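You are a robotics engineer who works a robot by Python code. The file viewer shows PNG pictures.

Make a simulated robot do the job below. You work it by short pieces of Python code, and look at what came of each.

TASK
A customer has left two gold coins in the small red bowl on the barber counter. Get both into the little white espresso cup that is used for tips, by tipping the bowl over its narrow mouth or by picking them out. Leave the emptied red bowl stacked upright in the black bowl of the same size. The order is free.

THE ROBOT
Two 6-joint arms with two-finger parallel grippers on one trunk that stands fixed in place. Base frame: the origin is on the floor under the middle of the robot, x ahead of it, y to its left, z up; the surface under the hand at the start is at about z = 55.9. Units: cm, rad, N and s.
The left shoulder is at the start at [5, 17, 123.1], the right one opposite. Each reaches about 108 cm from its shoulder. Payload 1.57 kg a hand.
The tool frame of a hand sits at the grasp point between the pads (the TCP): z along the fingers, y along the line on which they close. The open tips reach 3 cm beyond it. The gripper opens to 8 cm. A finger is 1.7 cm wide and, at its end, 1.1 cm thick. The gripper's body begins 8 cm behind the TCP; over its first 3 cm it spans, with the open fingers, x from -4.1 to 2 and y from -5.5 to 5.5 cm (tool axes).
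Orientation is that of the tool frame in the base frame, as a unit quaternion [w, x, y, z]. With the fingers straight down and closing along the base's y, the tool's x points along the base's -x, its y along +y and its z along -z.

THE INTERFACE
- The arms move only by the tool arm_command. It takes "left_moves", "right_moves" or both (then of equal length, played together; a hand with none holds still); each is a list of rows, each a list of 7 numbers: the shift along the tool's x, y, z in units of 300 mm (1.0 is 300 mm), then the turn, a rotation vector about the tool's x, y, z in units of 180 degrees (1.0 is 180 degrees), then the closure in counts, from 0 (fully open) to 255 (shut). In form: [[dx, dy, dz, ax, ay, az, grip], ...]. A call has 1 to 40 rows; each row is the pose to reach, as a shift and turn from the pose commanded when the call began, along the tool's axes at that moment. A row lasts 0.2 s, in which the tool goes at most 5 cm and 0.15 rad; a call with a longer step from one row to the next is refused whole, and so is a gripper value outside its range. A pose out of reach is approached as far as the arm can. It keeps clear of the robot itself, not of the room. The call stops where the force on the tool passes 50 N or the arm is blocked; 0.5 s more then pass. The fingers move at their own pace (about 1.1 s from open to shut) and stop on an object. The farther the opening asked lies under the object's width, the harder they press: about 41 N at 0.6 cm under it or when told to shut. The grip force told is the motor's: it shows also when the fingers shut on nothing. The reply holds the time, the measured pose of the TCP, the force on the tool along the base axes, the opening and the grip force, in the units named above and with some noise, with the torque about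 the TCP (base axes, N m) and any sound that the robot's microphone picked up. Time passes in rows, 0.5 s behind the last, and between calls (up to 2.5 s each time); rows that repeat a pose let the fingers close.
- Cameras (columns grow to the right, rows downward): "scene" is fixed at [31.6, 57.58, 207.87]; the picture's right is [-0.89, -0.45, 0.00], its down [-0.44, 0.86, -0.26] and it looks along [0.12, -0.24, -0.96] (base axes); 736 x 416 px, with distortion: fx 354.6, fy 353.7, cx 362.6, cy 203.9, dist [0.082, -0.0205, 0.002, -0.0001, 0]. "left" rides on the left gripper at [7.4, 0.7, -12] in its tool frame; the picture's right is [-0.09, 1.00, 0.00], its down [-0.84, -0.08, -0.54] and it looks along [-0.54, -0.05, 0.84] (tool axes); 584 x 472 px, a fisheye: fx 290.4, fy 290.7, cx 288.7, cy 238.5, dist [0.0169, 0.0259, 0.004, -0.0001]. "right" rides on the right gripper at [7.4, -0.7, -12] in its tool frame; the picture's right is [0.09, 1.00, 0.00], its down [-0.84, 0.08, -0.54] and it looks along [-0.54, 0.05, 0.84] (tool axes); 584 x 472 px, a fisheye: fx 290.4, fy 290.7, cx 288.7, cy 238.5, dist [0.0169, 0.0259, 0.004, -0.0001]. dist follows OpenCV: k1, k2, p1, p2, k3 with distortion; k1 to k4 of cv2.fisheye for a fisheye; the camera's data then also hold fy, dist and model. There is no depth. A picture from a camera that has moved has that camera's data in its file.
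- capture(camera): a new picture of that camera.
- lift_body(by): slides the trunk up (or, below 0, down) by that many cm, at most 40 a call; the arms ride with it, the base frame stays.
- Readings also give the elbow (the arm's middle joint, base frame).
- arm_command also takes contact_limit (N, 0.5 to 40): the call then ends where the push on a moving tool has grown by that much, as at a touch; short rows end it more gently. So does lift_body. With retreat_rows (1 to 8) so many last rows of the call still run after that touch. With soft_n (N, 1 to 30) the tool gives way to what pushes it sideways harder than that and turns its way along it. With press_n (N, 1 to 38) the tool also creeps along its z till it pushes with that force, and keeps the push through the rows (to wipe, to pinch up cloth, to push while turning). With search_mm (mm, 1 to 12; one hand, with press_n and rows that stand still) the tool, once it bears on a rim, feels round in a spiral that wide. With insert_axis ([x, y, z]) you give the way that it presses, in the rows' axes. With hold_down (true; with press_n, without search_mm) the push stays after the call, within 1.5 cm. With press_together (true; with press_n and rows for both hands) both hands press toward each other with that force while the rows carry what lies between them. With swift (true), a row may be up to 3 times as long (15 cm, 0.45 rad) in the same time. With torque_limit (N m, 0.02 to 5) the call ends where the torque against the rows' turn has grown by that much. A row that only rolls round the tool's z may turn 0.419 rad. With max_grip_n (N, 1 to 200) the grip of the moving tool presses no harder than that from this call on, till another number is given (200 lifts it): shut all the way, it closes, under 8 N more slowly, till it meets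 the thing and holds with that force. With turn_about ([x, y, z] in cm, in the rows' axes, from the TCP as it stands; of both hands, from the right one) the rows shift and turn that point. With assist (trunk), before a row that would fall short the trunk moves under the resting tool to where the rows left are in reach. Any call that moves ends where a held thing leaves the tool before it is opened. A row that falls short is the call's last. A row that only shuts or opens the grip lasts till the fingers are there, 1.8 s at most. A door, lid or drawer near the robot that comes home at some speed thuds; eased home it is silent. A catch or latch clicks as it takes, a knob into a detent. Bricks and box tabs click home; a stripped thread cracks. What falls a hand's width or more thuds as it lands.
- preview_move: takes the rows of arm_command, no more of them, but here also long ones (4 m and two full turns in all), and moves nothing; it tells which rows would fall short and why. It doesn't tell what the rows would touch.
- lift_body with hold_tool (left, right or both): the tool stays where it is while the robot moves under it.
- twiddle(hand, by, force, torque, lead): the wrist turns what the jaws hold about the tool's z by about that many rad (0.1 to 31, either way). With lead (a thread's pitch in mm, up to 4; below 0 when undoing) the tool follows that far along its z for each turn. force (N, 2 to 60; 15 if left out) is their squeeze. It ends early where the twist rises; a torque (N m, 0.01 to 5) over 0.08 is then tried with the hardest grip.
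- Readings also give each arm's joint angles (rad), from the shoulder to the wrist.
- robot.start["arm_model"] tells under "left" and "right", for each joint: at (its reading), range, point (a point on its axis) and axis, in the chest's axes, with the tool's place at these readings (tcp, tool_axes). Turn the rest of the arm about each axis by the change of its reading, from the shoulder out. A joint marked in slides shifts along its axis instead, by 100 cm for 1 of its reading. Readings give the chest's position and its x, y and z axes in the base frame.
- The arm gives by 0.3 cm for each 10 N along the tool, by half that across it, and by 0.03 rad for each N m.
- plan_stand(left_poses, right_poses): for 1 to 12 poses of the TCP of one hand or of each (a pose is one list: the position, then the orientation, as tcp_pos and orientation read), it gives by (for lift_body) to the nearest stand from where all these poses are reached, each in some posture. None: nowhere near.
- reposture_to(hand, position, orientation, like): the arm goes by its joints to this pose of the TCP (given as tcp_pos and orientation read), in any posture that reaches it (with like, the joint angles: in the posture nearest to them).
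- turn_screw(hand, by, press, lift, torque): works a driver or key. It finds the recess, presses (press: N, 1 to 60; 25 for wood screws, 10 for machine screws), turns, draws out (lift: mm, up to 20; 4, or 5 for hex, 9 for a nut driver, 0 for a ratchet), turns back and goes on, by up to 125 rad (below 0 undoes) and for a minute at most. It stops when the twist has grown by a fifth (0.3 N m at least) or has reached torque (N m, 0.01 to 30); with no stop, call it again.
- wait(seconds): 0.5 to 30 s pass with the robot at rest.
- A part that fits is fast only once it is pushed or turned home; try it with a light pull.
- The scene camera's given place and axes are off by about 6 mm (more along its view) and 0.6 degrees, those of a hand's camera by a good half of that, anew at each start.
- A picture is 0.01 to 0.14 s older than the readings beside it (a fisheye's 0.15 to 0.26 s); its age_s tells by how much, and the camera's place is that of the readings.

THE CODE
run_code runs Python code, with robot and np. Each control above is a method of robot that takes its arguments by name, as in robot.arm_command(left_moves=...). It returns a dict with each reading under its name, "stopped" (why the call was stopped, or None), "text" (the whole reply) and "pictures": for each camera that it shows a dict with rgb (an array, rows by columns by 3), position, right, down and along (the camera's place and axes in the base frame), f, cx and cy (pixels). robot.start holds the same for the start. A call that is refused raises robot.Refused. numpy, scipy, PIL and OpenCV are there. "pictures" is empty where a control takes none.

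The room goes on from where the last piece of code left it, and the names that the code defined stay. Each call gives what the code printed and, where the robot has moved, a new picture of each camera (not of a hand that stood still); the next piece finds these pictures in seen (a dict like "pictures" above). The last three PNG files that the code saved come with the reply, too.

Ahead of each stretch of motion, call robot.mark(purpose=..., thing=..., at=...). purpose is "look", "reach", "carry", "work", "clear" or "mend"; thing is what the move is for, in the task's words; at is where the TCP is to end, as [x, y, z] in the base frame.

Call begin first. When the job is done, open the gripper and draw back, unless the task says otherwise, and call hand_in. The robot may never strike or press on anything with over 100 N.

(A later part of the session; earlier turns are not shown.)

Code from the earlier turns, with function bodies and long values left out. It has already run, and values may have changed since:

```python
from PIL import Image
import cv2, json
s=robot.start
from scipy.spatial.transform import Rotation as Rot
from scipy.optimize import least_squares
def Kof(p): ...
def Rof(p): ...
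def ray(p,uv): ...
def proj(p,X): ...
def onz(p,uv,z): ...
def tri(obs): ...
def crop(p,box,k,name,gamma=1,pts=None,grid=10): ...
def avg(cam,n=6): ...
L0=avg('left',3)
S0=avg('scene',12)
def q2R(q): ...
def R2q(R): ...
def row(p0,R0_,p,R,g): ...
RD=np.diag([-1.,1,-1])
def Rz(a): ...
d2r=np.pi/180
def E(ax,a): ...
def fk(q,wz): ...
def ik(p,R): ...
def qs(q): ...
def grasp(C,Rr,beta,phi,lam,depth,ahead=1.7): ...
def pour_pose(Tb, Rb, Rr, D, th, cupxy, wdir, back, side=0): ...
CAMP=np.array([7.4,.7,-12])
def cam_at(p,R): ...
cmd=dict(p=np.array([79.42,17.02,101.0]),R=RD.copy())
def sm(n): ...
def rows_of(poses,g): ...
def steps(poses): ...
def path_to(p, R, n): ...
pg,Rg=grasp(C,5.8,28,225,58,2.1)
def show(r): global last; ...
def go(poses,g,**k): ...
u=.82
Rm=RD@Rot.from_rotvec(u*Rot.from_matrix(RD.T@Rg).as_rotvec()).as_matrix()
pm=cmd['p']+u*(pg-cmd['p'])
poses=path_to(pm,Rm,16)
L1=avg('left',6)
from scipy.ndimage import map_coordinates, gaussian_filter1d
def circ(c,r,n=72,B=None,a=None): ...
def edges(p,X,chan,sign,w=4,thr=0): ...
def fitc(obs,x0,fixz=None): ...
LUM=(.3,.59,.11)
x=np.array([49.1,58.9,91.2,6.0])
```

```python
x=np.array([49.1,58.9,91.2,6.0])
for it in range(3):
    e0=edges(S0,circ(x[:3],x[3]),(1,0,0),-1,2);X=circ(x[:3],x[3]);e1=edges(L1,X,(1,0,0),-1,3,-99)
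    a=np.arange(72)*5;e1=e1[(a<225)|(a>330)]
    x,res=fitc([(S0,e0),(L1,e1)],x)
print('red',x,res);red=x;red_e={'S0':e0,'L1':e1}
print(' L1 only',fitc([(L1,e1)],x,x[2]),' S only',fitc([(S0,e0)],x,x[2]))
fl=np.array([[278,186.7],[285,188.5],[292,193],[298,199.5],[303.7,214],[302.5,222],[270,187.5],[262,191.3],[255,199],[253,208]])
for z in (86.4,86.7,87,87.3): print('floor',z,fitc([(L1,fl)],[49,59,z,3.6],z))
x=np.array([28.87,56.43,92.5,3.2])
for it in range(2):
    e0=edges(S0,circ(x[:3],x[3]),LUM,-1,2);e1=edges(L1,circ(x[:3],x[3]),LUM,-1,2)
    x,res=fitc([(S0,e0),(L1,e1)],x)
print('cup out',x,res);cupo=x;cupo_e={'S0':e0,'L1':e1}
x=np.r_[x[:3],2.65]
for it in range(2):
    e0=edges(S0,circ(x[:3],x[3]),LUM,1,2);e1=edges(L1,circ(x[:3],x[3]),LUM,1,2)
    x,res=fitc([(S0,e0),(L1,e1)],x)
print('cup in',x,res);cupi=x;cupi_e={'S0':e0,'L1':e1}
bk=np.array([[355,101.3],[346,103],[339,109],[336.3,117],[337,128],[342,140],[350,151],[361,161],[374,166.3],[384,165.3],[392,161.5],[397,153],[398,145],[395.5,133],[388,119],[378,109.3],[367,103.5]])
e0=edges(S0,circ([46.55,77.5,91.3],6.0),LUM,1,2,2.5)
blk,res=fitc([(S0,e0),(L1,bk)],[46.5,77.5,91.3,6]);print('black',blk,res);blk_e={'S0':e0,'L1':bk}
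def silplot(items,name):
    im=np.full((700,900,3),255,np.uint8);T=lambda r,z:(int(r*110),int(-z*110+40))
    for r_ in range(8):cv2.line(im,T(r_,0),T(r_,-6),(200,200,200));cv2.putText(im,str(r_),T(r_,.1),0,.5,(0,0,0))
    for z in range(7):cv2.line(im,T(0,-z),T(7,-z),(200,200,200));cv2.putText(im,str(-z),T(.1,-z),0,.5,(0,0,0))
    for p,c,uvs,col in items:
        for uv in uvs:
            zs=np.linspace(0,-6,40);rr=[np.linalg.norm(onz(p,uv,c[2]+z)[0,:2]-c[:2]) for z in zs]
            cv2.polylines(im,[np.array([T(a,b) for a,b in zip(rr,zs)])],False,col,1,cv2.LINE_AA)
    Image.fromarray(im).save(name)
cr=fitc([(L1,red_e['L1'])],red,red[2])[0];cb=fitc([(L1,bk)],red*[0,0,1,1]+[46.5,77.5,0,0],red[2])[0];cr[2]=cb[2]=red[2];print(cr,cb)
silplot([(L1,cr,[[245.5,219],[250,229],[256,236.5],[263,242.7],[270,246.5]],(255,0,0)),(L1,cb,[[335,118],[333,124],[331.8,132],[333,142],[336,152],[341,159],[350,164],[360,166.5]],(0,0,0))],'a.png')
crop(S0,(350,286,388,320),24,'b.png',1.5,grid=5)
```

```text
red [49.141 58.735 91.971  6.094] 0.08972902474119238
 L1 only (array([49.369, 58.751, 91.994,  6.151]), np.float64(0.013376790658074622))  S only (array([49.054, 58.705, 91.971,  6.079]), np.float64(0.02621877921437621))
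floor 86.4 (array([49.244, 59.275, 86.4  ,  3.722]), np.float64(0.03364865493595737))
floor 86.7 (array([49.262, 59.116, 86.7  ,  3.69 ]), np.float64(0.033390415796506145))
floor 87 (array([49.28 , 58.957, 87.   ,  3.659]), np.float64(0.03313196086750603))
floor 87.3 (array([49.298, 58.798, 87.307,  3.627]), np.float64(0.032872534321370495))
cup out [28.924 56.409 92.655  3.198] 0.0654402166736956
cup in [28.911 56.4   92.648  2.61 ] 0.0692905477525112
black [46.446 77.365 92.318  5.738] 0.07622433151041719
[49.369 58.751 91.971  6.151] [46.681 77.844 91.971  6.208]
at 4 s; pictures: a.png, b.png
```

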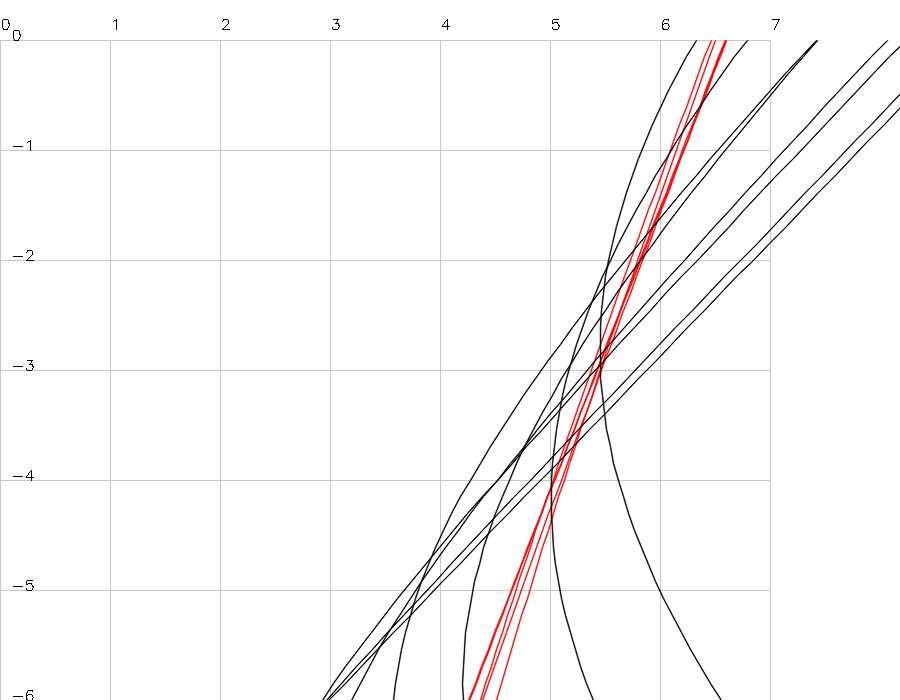

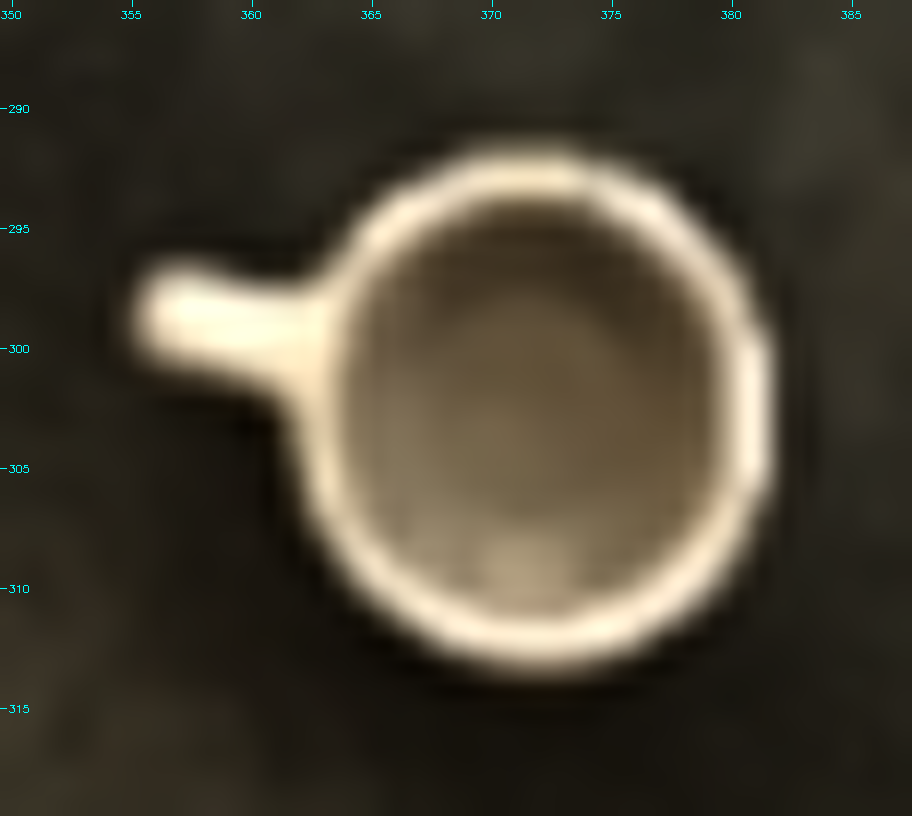

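```python
def grasp(C,Rr,beta,phi,lam,depth,ahead=1.7):
    # grasp on the right side of the bowl as seen from the wrist
    beta,phi,lam=beta*d2r,phi*d2r,lam*d2r
    o=np.array([np.cos(phi),np.sin(phi),0]);t=np.array([-np.sin(phi),np.cos(phi),0])
    g=-o*np.sin(beta)-np.array([0,0,np.cos(beta)])
    z=g*np.cos(lam)+t*np.sin(lam);x=-g*np.sin(lam)+t*np.cos(lam)
    R=np.c_[x,np.cross(z,x),z]
    tip=np.array(C)+Rr*o+g*(depth-.85*np.sin(lam))+t*(ahead-.85*np.cos(lam))
    return tip-3*z,R
def pour_pose(Tb,Rb,Rr,D,th,cupxy,wdir,back,side=0,lipz=0):
    Wb=Tb-22*Rb[:,2];L=np.hypot(*Wb[:2]);H=Wb[2];th=th*d2r
    al=np.arccos(np.clip((D-H*np.cos(th))/(L*np.sin(th))-Rr/L,-1,1))
    az=np.arctan2(-Wb[1],-Wb[0])+al
    B=E('y',th)@E('z',-az);lip=Rr*np.array([np.cos(az),np.sin(az),0])
    off=np.array([-back,side,0]);w=B@(Wb-lip)+off
    yaw=wdir*d2r-np.arctan2(w[1],w[0]);Y=E('z',yaw);B=Y@B
    Cb=np.r_[cupxy,lipz]+Y@off-B@lip
    return Cb+B@Tb,B@Rb,dict(al=al/d2r,az=az/d2r,yaw=yaw/d2r,B=B,C=Cb,L=L,H=H)
C=np.array([49.25,58.75,92.0]);CUP=np.array([28.92,56.4])
for lam in (58,65):
  p,R=grasp(C,6.0,12,25,lam,2.1);q,wz=ik(p,R);print('lam',lam,p,qs(q),wz)
  print(' body low',min((p+R@[-4.1,y,z])[2] for y in(-5.5,5.5) for z in (-8,-11)))
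  for D in (5,8,11):
    for wdir in (-56,):
      print(' D',D,wdir)
      for th in (60,80,95,110,125,135):
        pp,RR,i=pour_pose(p-C,R,6.1,D,th,CUP,wdir,1.4);qq,w=ik(pp,RR)
        print('   ',th,qs(qq),round(i['al'],1),round(i['az'],1),round(i['yaw'],1),pp,round(i['H'],1),pp+RR@CAMP)
import os;print(os.cpu_count())
```

```text
lam 58 [55.275 60.131 92.206] [ 24.3  66.1 -58.5 -96.9 -99.9] 103.60946023974527
 body low 91.80817988044959
 D 5 -56
    60 [ 29.8  41.8 -99.6 -74.  -55.1] 108.9 246.9 -122.0 [36.388 58.909  8.531] 11.6 [36.147 45.574 13.152]
    80 [  28.4   41.9 -104.5  -83.7  -33.9] 98.1 236.1 -122.1 [34.121 56.724 10.478] 11.6 [33.678 42.721 12.205]
    95 [  27.4   42.  -106.1  -91.7  -18.5] 90.2 228.2 -119.7 [32.129 54.824 11.087] 11.6 [32.192 40.716 10.603]
    110 [  26.4   42.1 -105.8  -99.9   -2.6] 80.9 218.8 -115.2 [30.184 52.733 10.885] 11.6 [31.269 38.895  8.322]
    125 [  25.1   42.2 -103.3 -108.    15.2] 68.0 206.0 -107.0 [28.583 50.521  9.811] 11.6 [31.156 37.35   5.433]
    135 [  24.    42.4 -100.  -112.8   29.6] 54.5 192.5 -97.4 [27.921 49.038  8.538] 11.6 [31.737 36.564  3.145]
 D 8 -56
    60 [ 29.5  41.9 -93.2 -74.4 -51.4] 99.5 237.5 -126.9 [36.277 58.968  9.2  ] 11.6 [35.39  46.049 14.819]
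    80 [ 28.4  41.9 -97.9 -84.4 -30.1] 90.1 228.1 -123.5 [33.617 57.049 11.02 ] 11.6 [32.917 43.214 13.729]
    95 [ 27.5  42.  -99.2 -92.6 -14.2] 82.2 220.2 -119.0 [31.487 55.189 11.532] 11.6 [31.568 41.082 12.019]
    110 [  26.5   42.1  -98.5 -101.     2.6] 72.2 210.2 -112.1 [29.528 53.025 11.209] 11.6 [30.907 39.069  9.602]
    125 [  25.2   42.2  -95.3 -109.1   22.5] 57.0 195.0 -100.7 [28.065 50.648  9.938] 11.6 [31.235 37.332  6.492]
    135 [  23.9   42.4  -91.1 -113.6   40.3] 39.1 177.1 -86.7 [27.656 49.051  8.373] 11.6 [32.362 36.526  3.877]
 D 11 -56
    60 [ 29.8  41.8 -86.6 -74.3 -48.4] 90.3 228.3 -131.4 [36.093 59.133  9.751] 11.6 [34.584 46.747 16.353]
    80 [ 28.9  41.9 -91.2 -84.6 -26.4] 82.0 220.0 -124.5 [33.058 57.453 11.463] 11.6 [32.083 43.86  15.142]
    95 [ 28.1  41.9 -92.3 -93.   -9.7] 74.0 212.0 -117.7 [30.785 55.595 11.876] 11.6 [30.881 41.553 13.322]
    110 [  27.1   42.   -91.1 -101.7    8.6] 63.0 201.0 -108.2 [28.818 53.304 11.412] 11.6 [30.532 39.308 10.747]
    125 [  25.6   42.2  -86.8 -109.7   31.7] 44.5 182.5 -92.6 [27.546 50.702  9.858] 11.6 [31.463 37.38   7.32 ]
    135 [  24.3   42.3  -79.9 -113.3   59.5] 13.6 151.6 -67.1 [27.631 48.97   7.451] 11.6 [33.906 36.876  3.762]
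lam 65 [55.259 60.031 91.94 ] [  23.1   65.6  -65.4  -96.7 -100.1] 101.03399337646175
 body low 90.468455106086
 D 5 -56
    60 [  29.2   41.9 -100.5  -74.7  -50.1] 104.1 239.5 -130.4 [36.632 58.473  8.85 ] 9.0 [35.87  44.995 12.975]
    80 [  28.2   41.9 -104.9  -84.2  -30.2] 96.6 232.0 -129.0 [34.086 56.507 10.635] 9.0 [33.419 42.464 11.897]
    95 [  27.5   42.  -106.2  -92.1  -15.7] 90.7 226.1 -126.4 [31.979 54.749 11.151] 9.0 [31.979 40.659 10.291]
    110 [  26.7   42.1 -105.8 -100.1   -0.7] 83.7 219.0 -122.1 [29.957 52.799 10.896] 9.0 [31.087 39.01   8.095]
    125 [  25.6   42.2 -103.4 -107.8   15.6] 73.8 209.2 -115.0 [28.277 50.724  9.839] 9.0 [30.935 37.589  5.408]
    135 [  24.7   42.3 -100.4 -112.6   28.1] 63.9 199.3 -107.3 [27.528 49.314  8.666] 9.0 [31.386 36.81   3.373]
 D 8 -56
    60 [ 28.9  41.9 -93.8 -75.1 -47.6] 95.2 230.6 -135.0 [36.51  58.575  9.411] 9.0 [35.263 45.525 14.644]
    80 [ 28.2  41.9 -98.2 -84.8 -27.4] 88.9 224.3 -130.4 [33.634 56.883 11.113] 9.0 [32.784 42.993 13.479]
    95 [ 27.5  42.  -99.3 -92.8 -12.4] 83.1 218.5 -125.7 [31.407 55.168 11.561] 9.0 [31.453 41.055 11.801]
    110 [  26.7   42.1  -98.6 -100.9    3.4] 75.5 210.9 -119.2 [29.374 53.147 11.217] 9.0 [30.781 39.206  9.512]
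    125 [  25.6   42.2  -95.6 -108.7   21.2] 63.9 199.3 -109.3 [27.823 50.909 10.024] 9.0 [30.992 37.566  6.682]
    135 [  24.6   42.3  -91.9 -113.3   35.8] 51.2 186.6 -98.5 [27.286 49.369  8.681] 9.0 [31.833 36.686  4.47 ]
 D 11 -56
    60 [ 29.2  41.9 -86.9 -74.9 -45.8] 86.5 221.9 -139.3 [36.346 58.76   9.867] 9.0 [34.597 46.267 16.202]
    80 [ 28.7  41.9 -91.3 -84.8 -24.7] 81.2 216.6 -131.4 [33.143 57.326 11.5  ] 9.0 [32.063 43.685 14.966]
    95 [ 28.1  41.9 -92.3 -93.   -8.9] 75.4 210.8 -124.6 [30.785 55.626 11.878] 9.0 [30.843 41.574 13.214]
    110 [  27.3   42.   -91.1 -101.3    8.1] 67.0 202.4 -115.7 [28.741 53.493 11.433] 9.0 [30.426 39.491 10.819]
    125 [  26.1   42.1  -87.4 -109.1   28.2] 53.1 188.5 -102.4 [27.355 51.045 10.054] 9.0 [31.103 37.625  7.795]
    135 [  25.    42.3  -82.6 -113.3   46.4] 35.6 171.0 -86.6 [27.126 49.357  8.41 ] 9.0 [32.553 36.71   5.269]
2
at 4 s; pictures: none, as the robot has not moved
```

```python
import time
prof=np.array([[0,-4.7],[3.63,-4.7],[4.5,-3.95],[5.15,-2.95],[5.6,-1.6],[5.93,0]])
sg=np.diff(prof,axis=0);PN=np.c_[sg[:,1],-sg[:,0]];PN/=np.linalg.norm(PN,axis=1,keepdims=True);PD=(PN*prof[:-1]).sum(1)
def cr3(a,b): return np.stack([a[1]*b[2]-a[2]*b[1],a[2]*b[0]-a[0]*b[2],a[0]*b[1]-a[1]*b[0]])
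def simulate(gfun,T,mu,xy0,hc=.11,rc=1.1,dt=2.5e-4):
    # in the bowl's frame, gravity turning slowly. coins paired (2i,2i+1). returns state on leaving the lip
    N=len(mu);a=np.arange(14)*2*np.pi/14
    PL=np.concatenate([np.c_[rc*np.cos(a+o),rc*np.sin(a+o),0*a+z] for z,o in((hc,0),(-hc,0),(0,np.pi/14))]).T.astype('f4')
    x=np.r_[xy0.T,np.full((1,N),-4.7+hc)].astype('f4');v=np.zeros((3,N),'f4');w=v.copy()
    R=Rot.from_euler('z',np.random.rand(N,1)*6).as_matrix().astype('f4');oth=np.arange(N)^1
    I=np.array([rc*rc/4+hc*hc/3]*2+[rc*rc/2],'f4');k=4e5;c=500;done=np.zeros(N,bool);out=[None]*N;mu=mu.astype('f4')
    for it in range(int(T/dt)):
        if it%20==0:g=gfun(it*dt)
        r=(R@PL).transpose(1,0,2);P=x[:,:,None]+r;rho=np.hypot(P[0],P[1])+1e-6
        pe=PN[:,0,None,None]*rho+PN[:,1,None,None]*P[2]-PD[:,None,None];pen=pe.max(0)
        i,j=np.nonzero((pen>0)&(pen<.06)&(P[2]<0)&~done[:,None]);s_=pe[:,i,j].argmax(0)
        n=-np.stack([PN[s_,0]*P[0,i,j]/rho[i,j],PN[s_,0]*P[1,i,j]/rho[i,j],PN[s_,1]]);d=pen[i,j];rr=r[:,i,j];vr=v[:,i]+cr3(w[:,i],rr)
        Q=(R[oth].transpose(0,2,1)@(P-x[:,oth,None]).transpose(1,0,2));qr=np.hypot(Q[:,0],Q[:,1])+1e-6;d1=rc-qr;d2=hc-np.abs(Q[:,2])
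        i2,j2=np.nonzero((d1>0)&(d2>0)&~(done|done[oth])[:,None]);m1=len(i)
        if len(i2):
            q=Q[i2,:,j2];sd=d1[i2,j2]<d2[i2,j2];nl=np.where(sd[:,None],q*[1,1,0]/qr[i2,j2][:,None],np.sign(q)*[0,0,1])
            n2=np.einsum('nij,nj->in',R[oth[i2]],nl);r2=r[:,i2,j2];ro=P[:,i2,j2]-x[:,oth[i2]]
            v2=v[:,i2]+cr3(w[:,i2],r2)-v[:,oth[i2]]-cr3(w[:,oth[i2]],ro)
            n=np.c_[n,n2];d=np.r_[d,np.minimum(d1[i2,j2],d2[i2,j2])];rr=np.c_[rr,r2];vr=np.c_[vr,v2];i=np.r_[i,i2]
        cnt=np.maximum(np.bincount(i,minlength=N)[i]/2,1)
        vn=(vr*n).sum(0);fn=np.maximum(k*d-c*vn,0)/cnt;vt=vr-vn*n;sp=np.sqrt((vt*vt).sum(0))+1e-6
        F=fn*n-vt*np.minimum(mu[i]*fn/sp,700/cnt);Tq=cr3(rr,F)
        if len(i2): Tq=np.c_[Tq,-cr3(ro,F[:,m1:])];F=np.c_[F,-F[:,m1:]];i=np.r_[i,oth[i2]]
        Fs=np.stack([np.bincount(i,f,N) for f in F]);Ts=np.stack([np.bincount(i,f,N) for f in Tq])
        v+=dt*(Fs+g);wb=np.einsum('nji,jn->in',R,w);tb=np.einsum('nji,jn->in',R,Ts)
        wb+=dt*(tb-cr3(wb,I[:,None]*wb))/I[:,None];w=np.einsum('nij,jn->in',R,wb)
        v[:,done]=0;w[:,done]=0;x+=dt*v;R=Rot.from_rotvec(w.T*dt).as_matrix().astype('f4')@R
        if it%4==0:
            gh=g/981;dr=gh[:2]/np.maximum(np.hypot(*gh[:2]),1e-6);lip=np.r_[6.1*dr,np.zeros((1,N))];rel=x-lip
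            for n_ in np.nonzero(~done&((rel*gh).sum(0)>.5)&(x[2]>0))[0]:
                lat=np.array([-dr[1,n_],dr[0,n_],0]);fw=np.cross(lat,-gh[:,n_])
                out[n_]=(np.degrees(np.arccos(-gh[2,n_])),rel[:,n_]@fw,rel[:,n_]@lat,v[:,n_]@fw,v[:,n_]@lat,v[:,n_]@gh[:,n_]);done[n_]=True
            if done.all():break
    return out
def mkg(mus,az80,drift):
    ths=np.minimum(72+np.degrees(np.arctan(mus))-12,100)
    def gf(t):
        u=min(t/1.6,1);th=np.minimum(u*u*(3-2*u)*72,72)+max(t-1.7,0)*18
        az=(az80-drift*(max(th,72)-80))*d2r;th=th*d2r
        return 981*np.stack([np.sin(th)*np.cos(az),np.sin(th)*np.sin(az),-np.cos(th)+0*az])
    return gf
mus=np.repeat(np.repeat([.2,.35,.5,.7,.9],4),2);az80=np.repeat(np.tile([205.,215,225,235],5),2)
xy0=np.tile([[2.45,-.62],[.75,2.28]],(20,1))
t0=time.time();out=simulate(mkg(mus,az80,.5),5.0,mus,xy0);print(time.time()-t0)
for i in range(0,40,2): print(mus[i],az80[i],[None if o is None else np.round(o,1).tolist() for o in out[i:i+2]])
```

```text
6.37483549118042
0.2 205.0 [[93.6, 0.5, 1.4, 9.5, -1.8, 40.4], [95.0, 0.6, -0.3, 12.0, 3.3, 38.1]]
0.2 215.0 [[93.3, 0.5, 1.3, 9.4, -2.7, 39.2], [95.2, 0.6, -0.2, 13.0, 2.9, 36.7]]
0.2 225.0 [[91.5, 0.5, 1.1, 7.7, -3.9, 36.2], [94.0, 0.7, -0.1, 13.1, 3.1, 35.6]]
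0.2 235.0 [[93.2, 0.5, 1.3, 9.5, -2.2, 40.5], [95.0, 0.6, -0.2, 11.9, 3.5, 39.0]]
0.35 205.0 [[98.2, 0.5, 1.3, 7.7, -2.1, 40.6], [101.1, 0.5, -0.1, 10.0, 1.2, 34.5]]
0.35 215.0 [[98.9, 0.5, 1.3, 8.1, -3.9, 38.2], [102.0, 0.5, -0.1, 9.8, 0.7, 36.9]]
0.35 225.0 [[99.3, 0.5, 1.4, 8.3, -3.9, 38.3], [102.1, 0.5, -0.1, 10.2, 0.7, 37.4]]
0.35 235.0 [[99.1, 0.5, 1.3, 8.2, -4.0, 38.4], [102.1, 0.5, -0.1, 10.2, 0.8, 37.5]]
0.5 205.0 [[105.7, 0.6, 1.5, 8.2, -3.8, 40.7], [108.8, 0.5, -0.0, 8.1, 0.3, 36.6]]
0.5 215.0 [[106.3, 0.6, 1.6, 6.7, -3.4, 41.5], [108.7, 0.5, 0.0, 9.4, -0.1, 36.8]]
0.5 225.0 [[106.3, 0.6, 1.6, 7.1, -3.4, 41.7], [109.0, 0.5, 0.0, 9.4, -0.2, 37.3]]
0.5 235.0 [[106.0, 0.6, 1.5, 7.5, -4.2, 39.9], [109.4, 0.5, 0.1, 9.1, 0.1, 36.6]]
0.7 205.0 [[114.1, 0.7, 1.8, 6.6, -3.8, 41.0], [117.4, 0.5, 0.2, 7.8, -0.0, 37.6]]
0.7 215.0 [[114.2, 0.7, 1.9, 7.1, -3.8, 42.5], [117.4, 0.5, 0.3, 8.1, -0.3, 37.4]]
0.7 225.0 [[114.0, 0.7, 1.8, 6.9, -3.7, 41.7], [117.5, 0.5, 0.3, 8.1, -0.5, 37.2]]
0.7 235.0 [[115.0, 0.8, 1.9, 8.0, -4.2, 43.3], [117.4, 0.5, 0.3, 8.9, -1.0, 37.4]]
0.9 205.0 [[120.0, 0.8, 2.0, 7.4, -2.9, 44.1], [125.3, 0.6, 0.5, 9.1, -1.3, 38.0]]
0.9 215.0 [[120.0, 0.8, 2.0, 7.1, -3.4, 43.9], [124.5, 0.5, 0.5, 7.1, -1.0, 36.7]]
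0.9 225.0 [[120.5, 0.7, 2.0, 7.5, -3.8, 44.9], [125.0, 0.5, 0.5, 8.6, -1.2, 39.0]]
0.9 235.0 [[119.7, 0.7, 2.1, 4.2, -5.3, 41.2], [122.0, 0.4, 0.5, 6.3, -1.4, 36.7]]
at 4 s; pictures: none, as the robot has not moved
```

```python
tp=np.array(last['left_tcp_pos']);tR=q2R(last['left_orientation'])
RC=(q2R(s['left_orientation']).T@Rof(s['pictures']['left']).T);print(RC.T, tR.T@(L1['position']-tp), (tR.T@Rof(L1).T).T)
ct=cam_at(np.zeros(3),np.eye(3));print(proj(ct,[[.85,-4,3],[-.85,-4,3],[.85,4,3],[-.85,4,3]]))
pg,Rg=grasp(C,5.78,13,25,60,2.1,2.2);print(pg,qs(ik(pg,Rg)[0]))
poses=path_to(pg,Rg,12);print(steps(poses))
pv=robot.preview_move(left_moves=rows_of(poses,140))['text'];print(pv)
if 'every row' in pv and steps(poses)[1]<.148:
    robot.mark(purpose='reach',thing='small red bowl',at=[float(x) for x in pg])
    r=go(poses,140)
    L2=avg('left',6)
```

```text
[[-0.092  0.996 -0.002]
 [-0.836 -0.078 -0.543]
 [-0.54  -0.048  0.84 ]] [  7.346   0.5   -12.286] [[-0.091  0.996 -0.001]
 [-0.837 -0.077 -0.542]
 [-0.54  -0.049  0.84 ]]
[[217.451 198.794]
 [223.252 224.105]
 [356.727 186.883]
 [356.17  213.274]]
[54.864 60.46  92.133] [  24.4   65.9  -60.6  -97.  -101. ]
(np.float64(1.735201658837057), 0.10931714209381031)
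every row is in reach
stopped None t 6.6 tcp [ 54.86  60.39 112.25] err [-0.004 -0.07  -0.032] roterr [-0.001  0.001 -0.001] F [-0.1, 0.3, 1.1] M [-0.02, 0.02, 0.03] w 3.64 gf 0.1 q [0.426, 0.0, 0.115, 0.143, -1.058, -1.693, -1.765] chest [0.23, 0.07, 122.91]
  >> left joints allow a turn about the tool's z of: [1.222, -4.712]
at 7 s; pictures: scene, left
```

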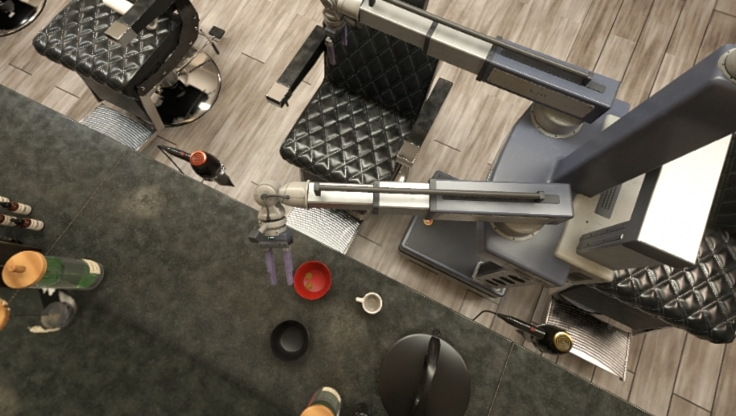

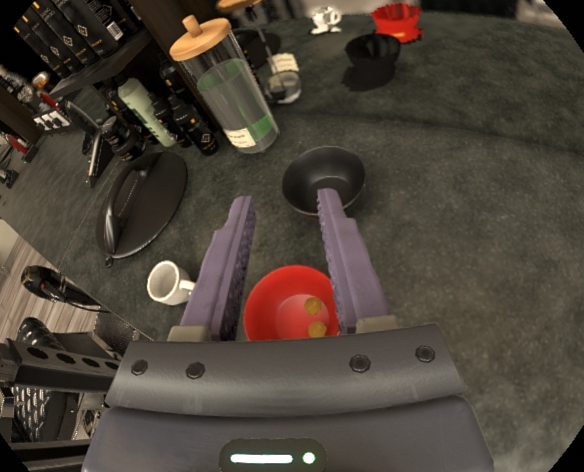

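```python
def lift(by,**k):
    z0=last['chest position'][2]
    r=robot.lift_body(by=by,**k);cmd['p'][2]+=r['chest position'][2]-z0;show(r);print('right',r['right_tcp_pos'],r['right_contact_force']);return r
r=lift(-15)
L3=avg('left',6)
crop(L3,(60,60,420,350),3,'a.png',.7,grid=20)
```

```text
stopped None t 8.8 tcp [54.78 60.43 97.2 ] err [-0.084 -0.03  -0.162] roterr [0.002 0.002 0.002] F [-0.1, 0.3, 0.2] M [-0.02, 0.04, -0.02] w 3.64 gf 0.0 q [0.426, 0.0, 0.115, 0.143, -1.059, -1.693, -1.763] chest [0.11, 0.0, 107.99]
right [79.3, -17.01, 85.93] [-0.2, -0.2, -0.3]
at 9 s; pictures: scene, right, left, a.png
```

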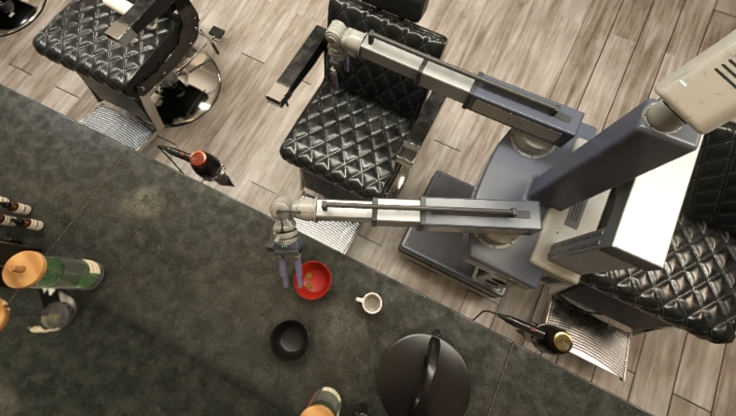

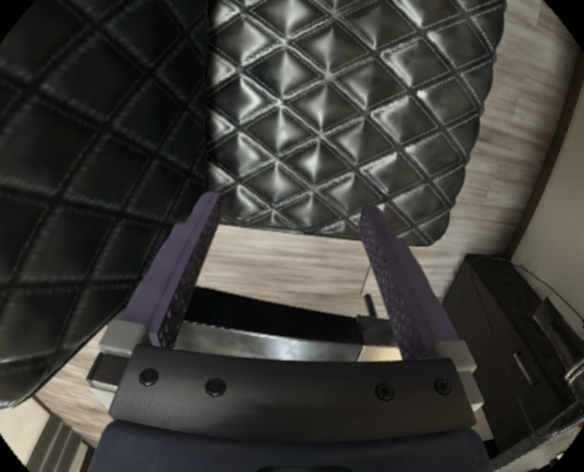

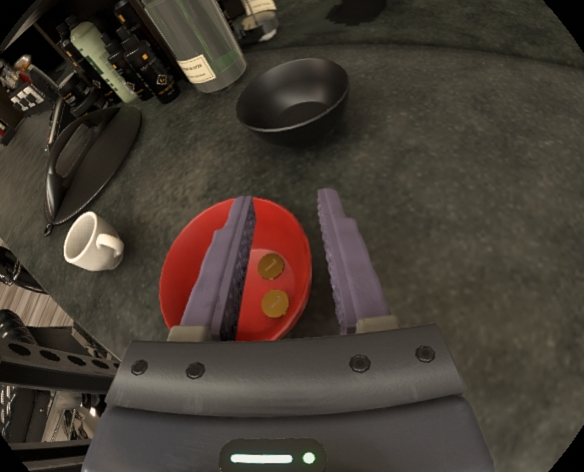

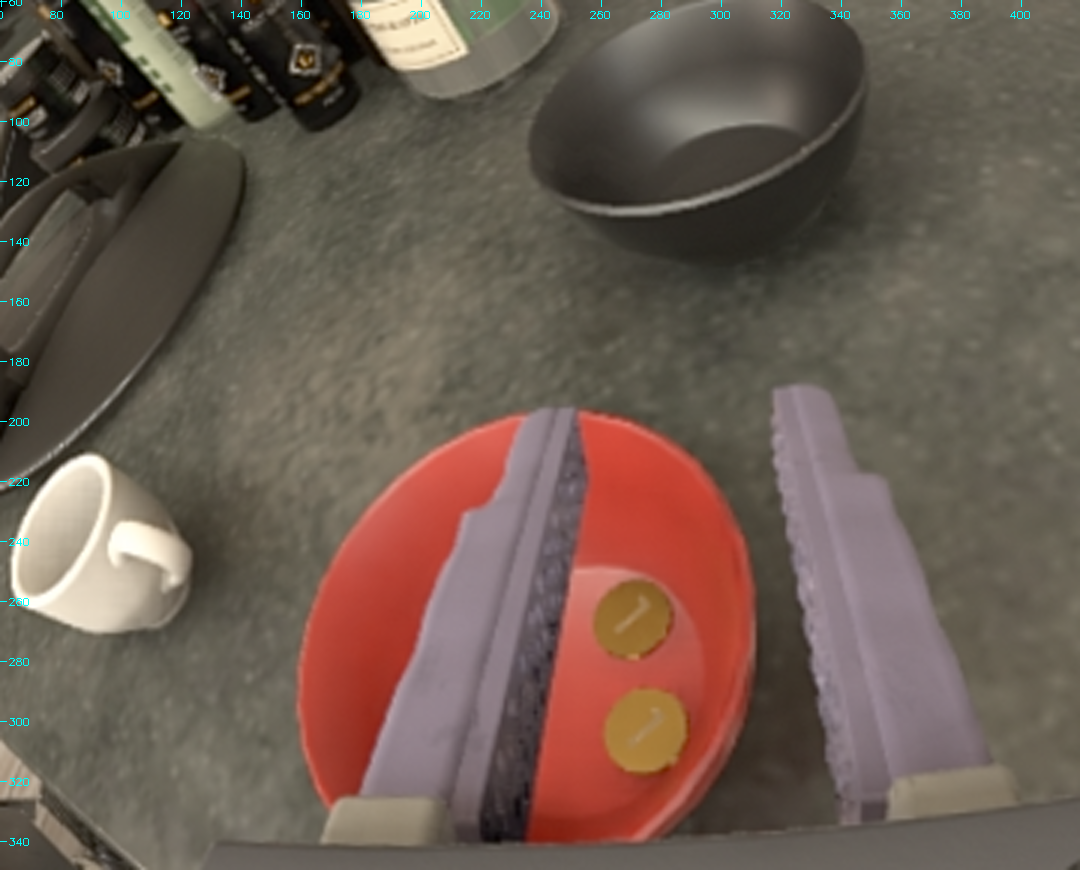

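```python
for P in (L1,L2,L3): print(P['position']-(Rof(P).T@RC.T)@CAMP)
print([robot.capture(camera='left')['pictures']['left']['position'] for _ in range(3)])
def inpoly(uv,poly): return np.array([cv2.pointPolygonTest(np.array(poly,'f4'),(float(a),float(b)),True)>-3 for a,b in uv])
def free(uv): 
    return uv[~(inpoly(uv,[[232,194],[253,194],[256,220],[237,345],[165,345],[180,322],[214,230]])|inpoly(uv,[[317,187],[337,187],[357,218],[400,325],[340,335]])|(uv[:,1]>332))]
for nm,P in (('L2',L2),('L3',L3)):
    x=red.copy()
    for it in range(2):
        e=free(edges(P,circ(x[:3],x[3]),(1,0,0),-1,4,8));x=fitc([(P,e)],x,92)[0];x[2]=92
    red_e[nm]=e;print(nm,'red',x)
    x=cupi.copy()
    for it in range(2):
        e=edges(P,circ(x[:3],x[3]),LUM,1,2.5,3);x=fitc([(P,e)],x,92.65)[0];x[2]=92.65
    cupi_e[nm]=e;print(nm,'cup',x)
crop(L3,(55,200,135,280),12,'a.png',1.5,np.r_[cupi_e['L3']])
crop(L3,(230,50,360,155),8,'b.png',.5,proj(L3,circ([46.6,77.7,92],6.1)))
crop(L3,(150,185,345,345),6,'c.png',1,red_e['L3'])
```

```text
[ 51.704  46.953 109.12 ]
[ 54.765  60.339 112.05 ]
[54.833 60.29  97.174]
[array([ 60.85,  55.7 , 109.09]), array([ 60.85,  55.7 , 109.09]), array([ 60.85,  55.7 , 109.09])]
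L2 red [48.969 58.388 92.     6.115]
L2 cup [28.615 56.025 92.65   2.663]
L3 red [48.749 58.346 92.     6.308]
L3 cup [28.616 56.499 92.65   2.892]
at 9 s; pictures: a.png, b.png, c.png
```

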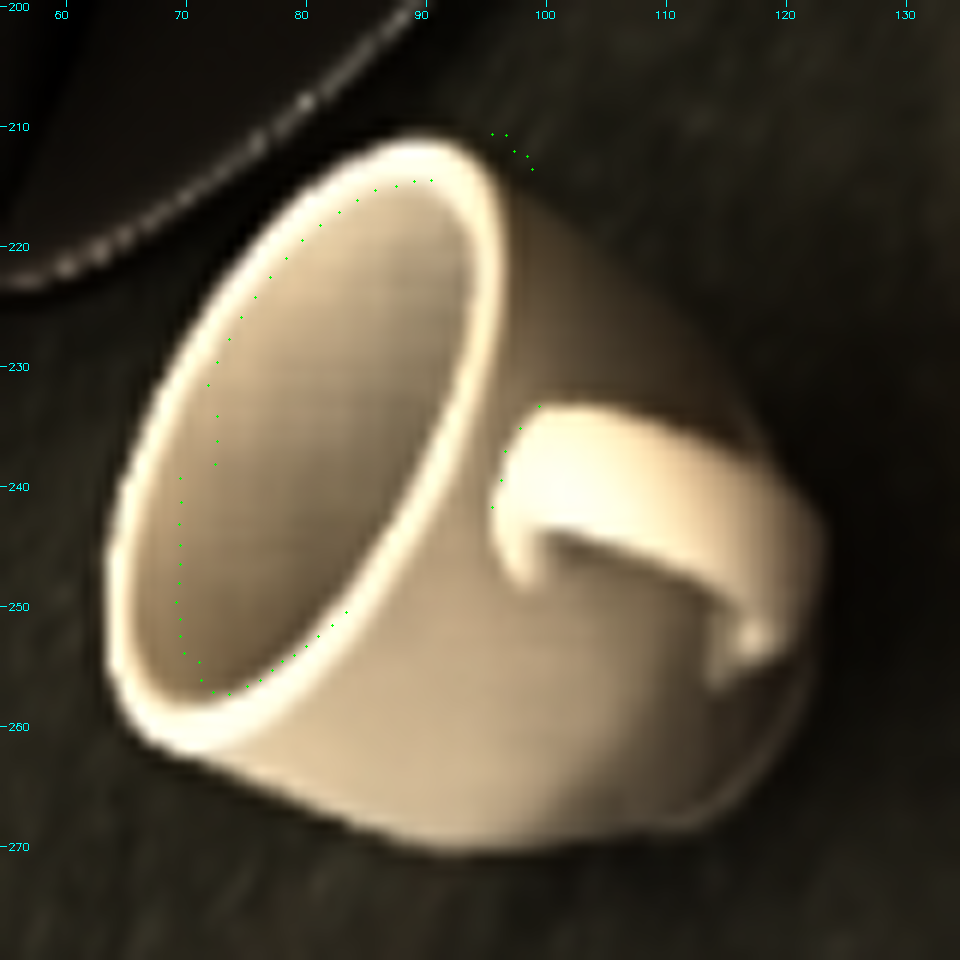

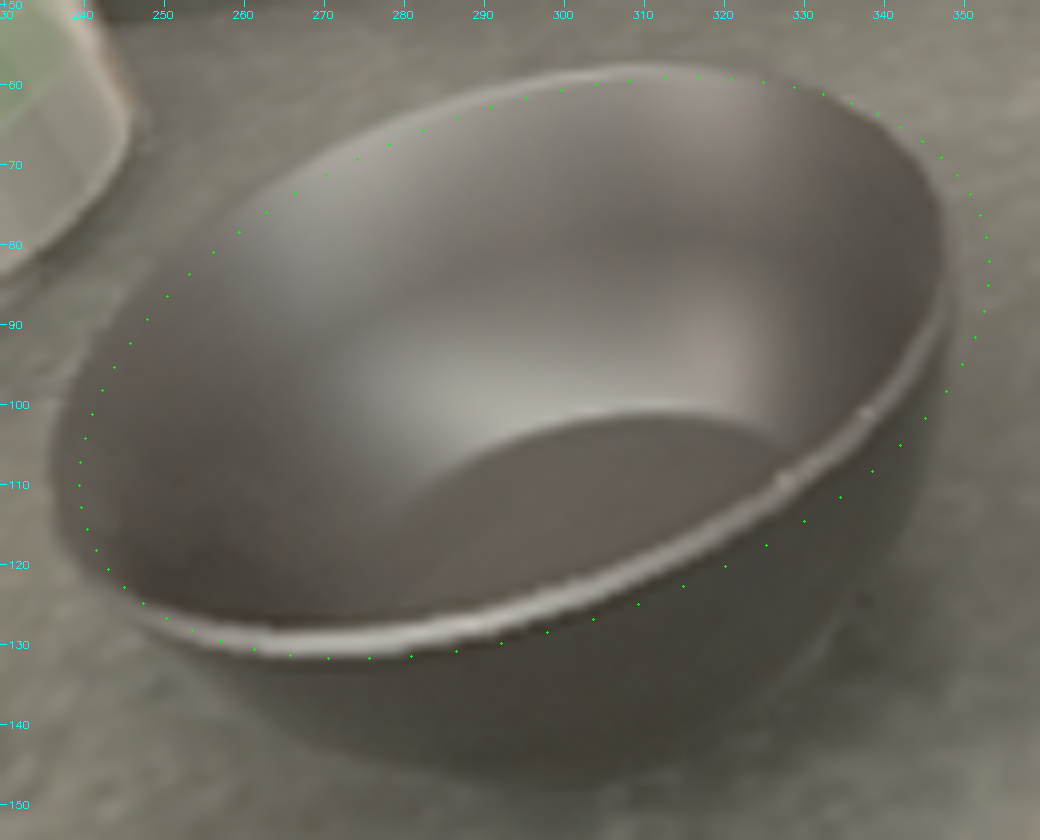

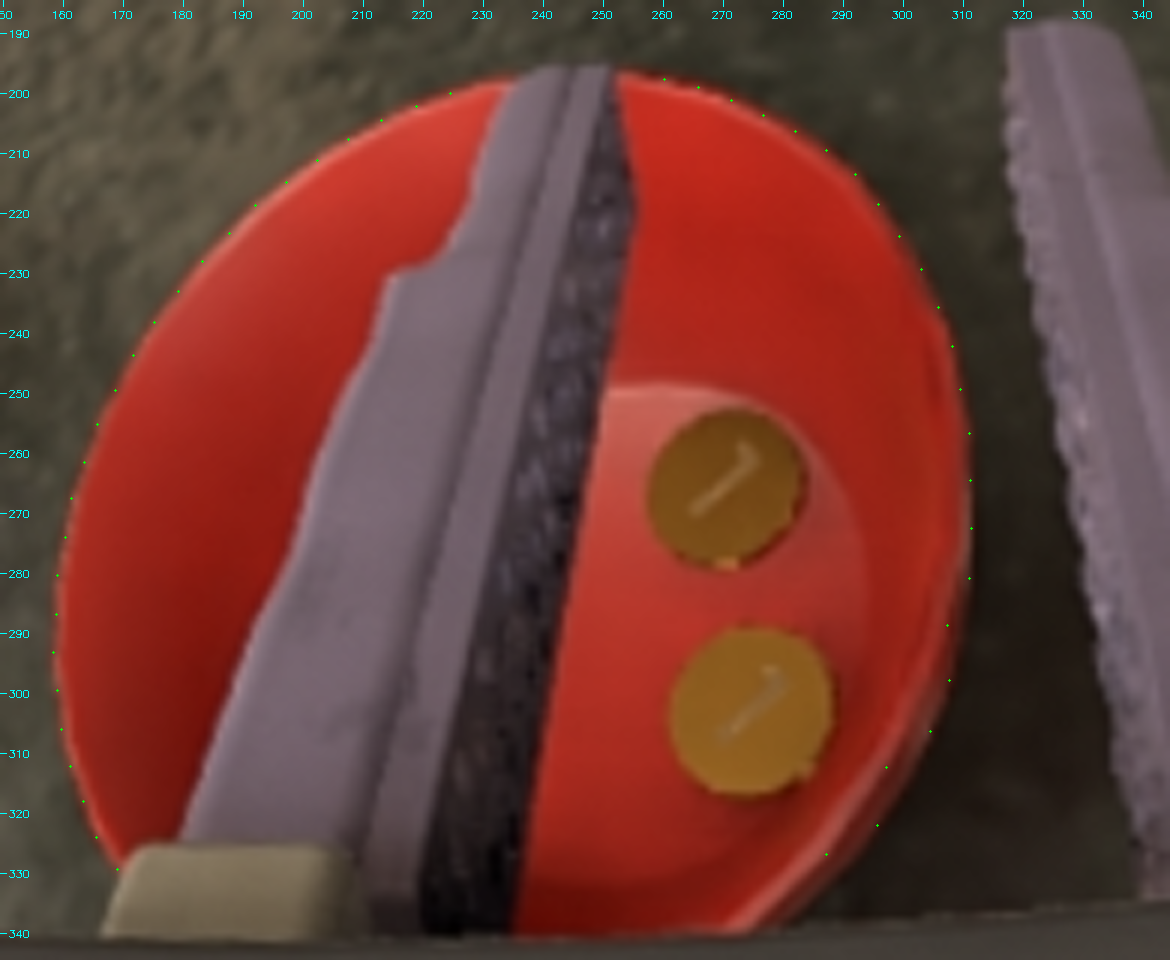

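```python
# redo edges with better seeds
e=red_e['L3'];e=e[~((e[:,0]>280)&(e[:,1]>270))];red_e['L3']=np.r_[e,[[308,287],[297.5,312],[287.5,327]]]
x=fitc([(L3,np.array([[90,214.3],[77,222.5],[66,250],[72,258],[83.5,250],[93.5,226]]))],cupi,92.65)[0];x[2]=92.65
cupi_e['L3']=edges(L3,circ(x[:3],x[3]),LUM,1,2,3)
x=fitc([(L2,cupi_e['L2'])],cupi,92.65)[0];x[2]=92.65;cupi_e['L2']=edges(L2,circ(x[:3],x[3]),LUM,1,2,3)
blk_e['L3']=np.array([[311,57.3],[290,60],[270,68],[251,81.5],[239,97],[236,110],[243,122.5],[256,129.8],[270,131.3],[290,129],[312,120.5],[330,109.8],[343,97],[347.8,82],[342,67],[328,59.5]])
x=fitc([(L3,blk_e['L3'])],blk,92.3)[0];x[2]=92.3
for it in range(2):
    e=edges(L2,circ(x[:3],x[3]),LUM,1,3,2);e=e[e[:,1]<188];x=fitc([(L2,e)],x,92.3)[0];x[2]=92.3
crop(L2,(270,135,380,225),8,'a.png',.5,e);crop(L2,(140,250,345,345),6,'b.png',1.2,np.r_[cupi_e['L2'],red_e['L2']])
views={'L1':(L1,np.array([51.69,47.24,109.1])),'L2':(L2,np.array([54.84,60.42,112.22])),'L3':(L3,np.array([54.82,60.42,97.22]))}
coins={'S0':[(308.4,275.3),(308.6,285.8)],'L1':[(287.2,229.2),(295,208.5)],'L3':[(274.8,302.8),(270.2,265.6)]}
tips=[([.85,-4,3],(215.2,198.7)),([-.85,-4,3],(220.5,222.5)),([.85,4,3],(355,186.3)),([-.85,4,3],(355,211)),([.85,-1.82,3],(251.6,195.3)),([-.85,-1.82,3],(255.5,219)),([.85,1.82,3],(317.3,189))]
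def hcam(p,R,ex):
    c=dict(L0);M=(R@Rot.from_rotvec(ex[3:6]).as_matrix()@RC).T;c.update(position=p+R@(CAMP+ex[:3]),right=M[0],down=M[1],along=M[2]);return c
def cams(x):
    out={}
    for k,(n,(P,tp)) in enumerate(views.items()):
        R=Rof(P).T@RC.T;U,_,V=np.linalg.svd(R);R=U@V;d=x[28+6*k:34+6*k]
        c=hcam(tp+d[:3],Rot.from_rotvec(d[3:]).as_matrix()@R,x[:6]);c['rgb']=P['rgb'];out[n]=c
    c=dict(S0);M=Rof(S0)@Rot.from_rotvec(x[9:12]).as_matrix().T;c.update(position=S0['position']+x[6:9],right=M[0],down=M[1],along=M[2]);out['S0']=c
    return out
def cres(c,uv,cen,r):
    P=onz(c,uv,cen[2]);d=P[:,:2]-cen[:2];n=np.linalg.norm(d,axis=1);Q=np.c_[cen[:2]+d/n[:,None]*r,P[:,2]]
    t=proj(c,Q+.01*np.c_[-d[:,1],d[:,0],0*n])-proj(c,Q);t/=np.linalg.norm(t,axis=1,keepdims=True);w=uv-proj(c,Q)
    return w[:,0]*t[:,1]-w[:,1]*t[:,0]
def BA(x,v=False):
    cs=cams(x);r=[x[:3]/.25,x[3:6]/.005,x[6:9]/[.5,.5,1],x[9:12]/.008]
    for k in range(len(views)): r+=[x[28+6*k:31+6*k]/.07,x[31+6*k:34+6*k]/.002]
    for nm,ed,cen,rad in (('red',red_e,x[12:15],x[15]),('cup',cupi_e,x[16:19],x[19]),('blk',{k:blk_e[k] for k in blk_e if k!='S0'},np.r_[x[20:22],x[14]],x[15])):
        for n,uv in ed.items():
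            q=cres(cs[n],uv,cen,rad);q=np.clip(q,-50,50);r.append(q/.4*np.sqrt(8/len(q)))
            if v:print(nm,n,np.round(q.mean(),2),np.round(q.std(),2))
    for n,uv in coins.items():
        q=(proj(cs[n],x[22:28].reshape(2,3))-uv).ravel();r.append(q/.4)
        if v:print('coins',n,q)
    q=proj(hcam(np.zeros(3),np.eye(3),x[:6]),[a for a,b in tips])-[b for a,b in tips];r.append((q/[.8,2]).ravel())
    if v:print('tips',q.T)
    return np.concatenate(r)
x0=np.r_[np.zeros(12),49,58.6,92.2,6.1,28.9,56.4,92.8,2.6,46.4,77.5,51.6,58.3,87.4,49.9,61.2,87.4,np.zeros(18)]
o=least_squares(BA,x0,loss='soft_l1',x_scale='jac');XB=o.x;BA(XB,True)
sd=np.sqrt(np.diag(np.linalg.inv(o.jac.T@o.jac)))
for n,a,b in (('hand',0,6),('scene',6,12),('red',12,16),('cup',16,20),('blk',20,22),('coins',22,28),('poses',28,46)):print(n,XB[a:b],'+-',sd[a:b])
```

```text
red S0 -0.23 0.13
red L1 -0.04 0.18
red L2 -0.02 0.13
red L3 -0.04 0.28
cup S0 0.3 0.12
cup L1 -0.07 0.14
cup L2 -0.07 0.15
cup L3 0.06 0.25
blk L1 -0.1 0.92
blk L3 0.42 0.82
coins S0 [-0.03   0.1   -0.022 -0.313]
coins L1 [ 0.051 -0.13  -0.064 -0.1  ]
coins L3 [ 0.02   0.103  0.055 -0.036]
tips [[-0.284  0.347  0.115 -0.349  0.333  0.797 -0.647]
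 [-0.478  1.216 -0.156  1.8   -0.945  1.553 -0.236]]
hand [-0.116  0.129  0.082  0.001  0.002  0.   ] +- [0.07  0.054 0.089 0.003 0.003 0.003]
scene [ 0.189 -0.052 -0.364 -0.002 -0.003  0.004] +- [0.483 0.444 0.61  0.004 0.004 0.005]
red [49.444 58.474 92.887  5.945] +- [0.086 0.091 0.146 0.034]
cup [29.596 56.164 93.479  2.585] +- [0.168 0.121 0.159 0.019]
blk [46.806 77.006] +- [0.122 0.178]
coins [51.81  58.022 88.532 50.16  60.775 88.453] +- [0.092 0.097 0.19  0.099 0.108 0.195]
poses [-0.033 -0.031 -0.017 -0.    -0.     0.001  0.022 -0.008 -0.016 -0.    -0.    -0.     0.005  0.045  0.039  0.     0.001 -0.001] +- [0.065 0.068 0.063 0.002 0.002 0.002 0.06  0.058 0.065 0.002 0.002 0.002 0.058 0.061 0.071 0.002 0.002 0.002]
at 9 s; pictures: a.png, b.png
```

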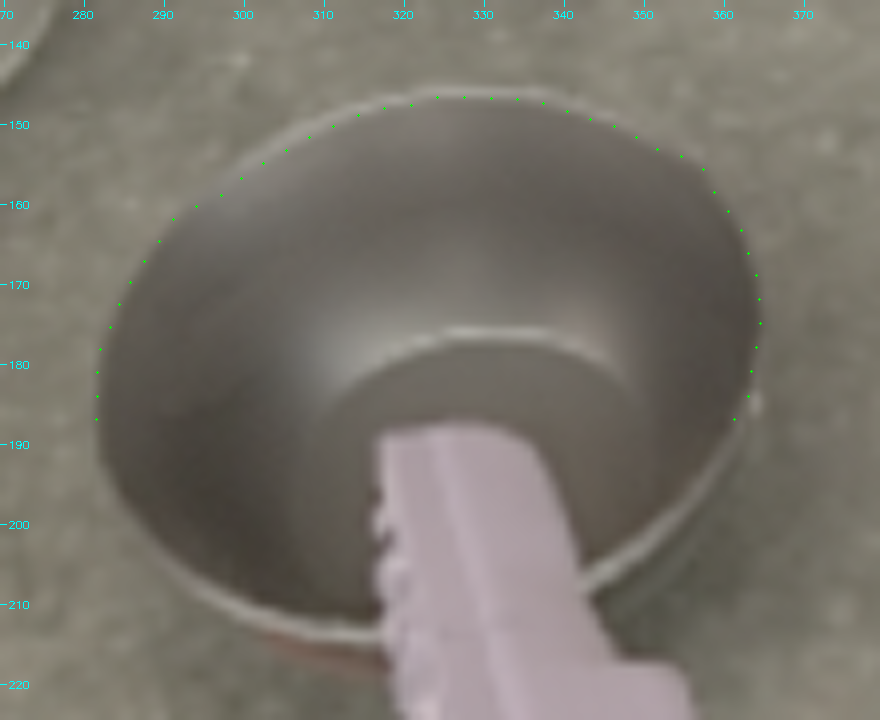

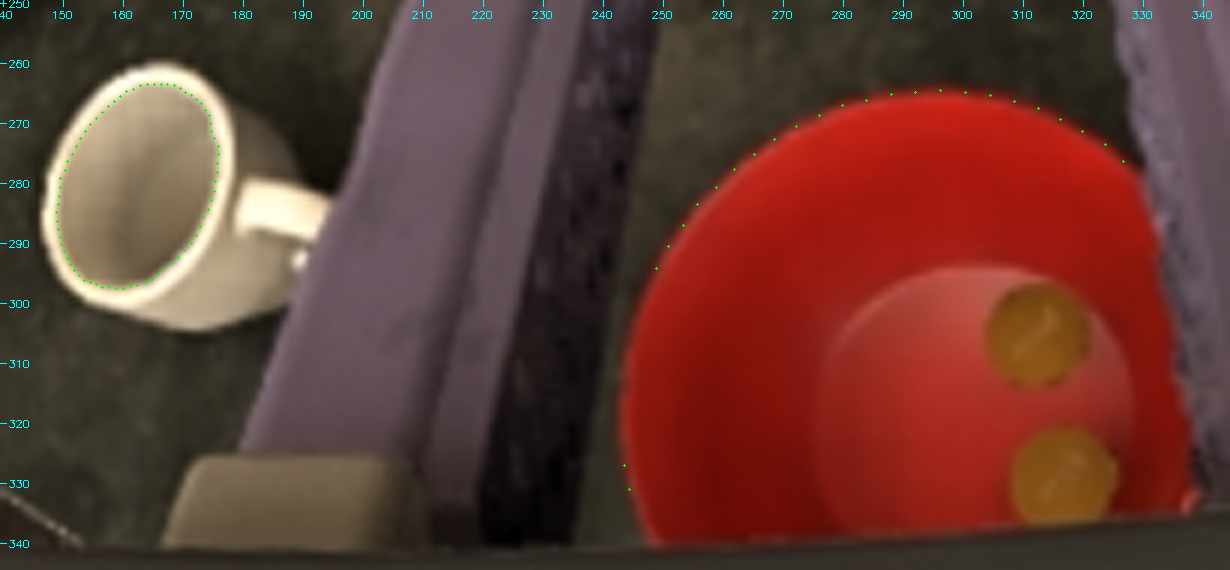

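```python
C=XB[12:15].copy();RB=XB[15];CUP=XB[16:19].copy();BLK=np.r_[XB[20:22],C[2]];EX=XB[:6].copy();SC=cams(XB)['S0']
pg,Rg=grasp(C,5.63,13,25,60,2.1,2.2);print(pg)
cmd['p']=np.array([54.83,60.43,97.23])
robot.mark(purpose='reach',thing='small red bowl',at=[float(x) for x in pg])
r=lift(float(pg[2]-97.23))
if r['stopped'] is None:
    poses=path_to(pg,Rg,2);poses+=[poses[-1]]*3
    r=go(poses,[175,210,235,255,255])
    L4=avg('left',6);crop(L4,(110,130,400,350),4,'a.png',.8)
```

```text
[54.922 60.121 93.019]
stopped None t 9.9 tcp [55.01 60.58 93.01] err [ 0.18  0.15 -0.06] roterr [0.002 0.002 0.002] F [0.4, 0.0, 0.4] M [-0.01, 0.02, 0.02] w 3.64 gf 0.1 q [0.426, 0.0, 0.115, 0.145, -1.059, -1.693, -1.763] chest [0.13, 0.03, 103.83]
right [79.49, -16.99, 81.81] [-0.8, 0.1, -0.1]
stopped None t 12.2 tcp [54.88 60.08 92.99] err [-0.042 -0.041 -0.08 ] roterr [ 0.002  0.003 -0.001] F [-0.2, 0.7, 0.8] M [-0.01, -0.01, 0.03] w 0.76 gf 27.4 q [0.419, 0.0, 0.115, 0.143, -1.061, -1.698, -1.761] chest [0.14, 0.04, 103.83]
  >> left joints allow a turn about the tool's z of: [1.222, -4.712]
at 12 s; pictures: scene, right, left, a.png
```

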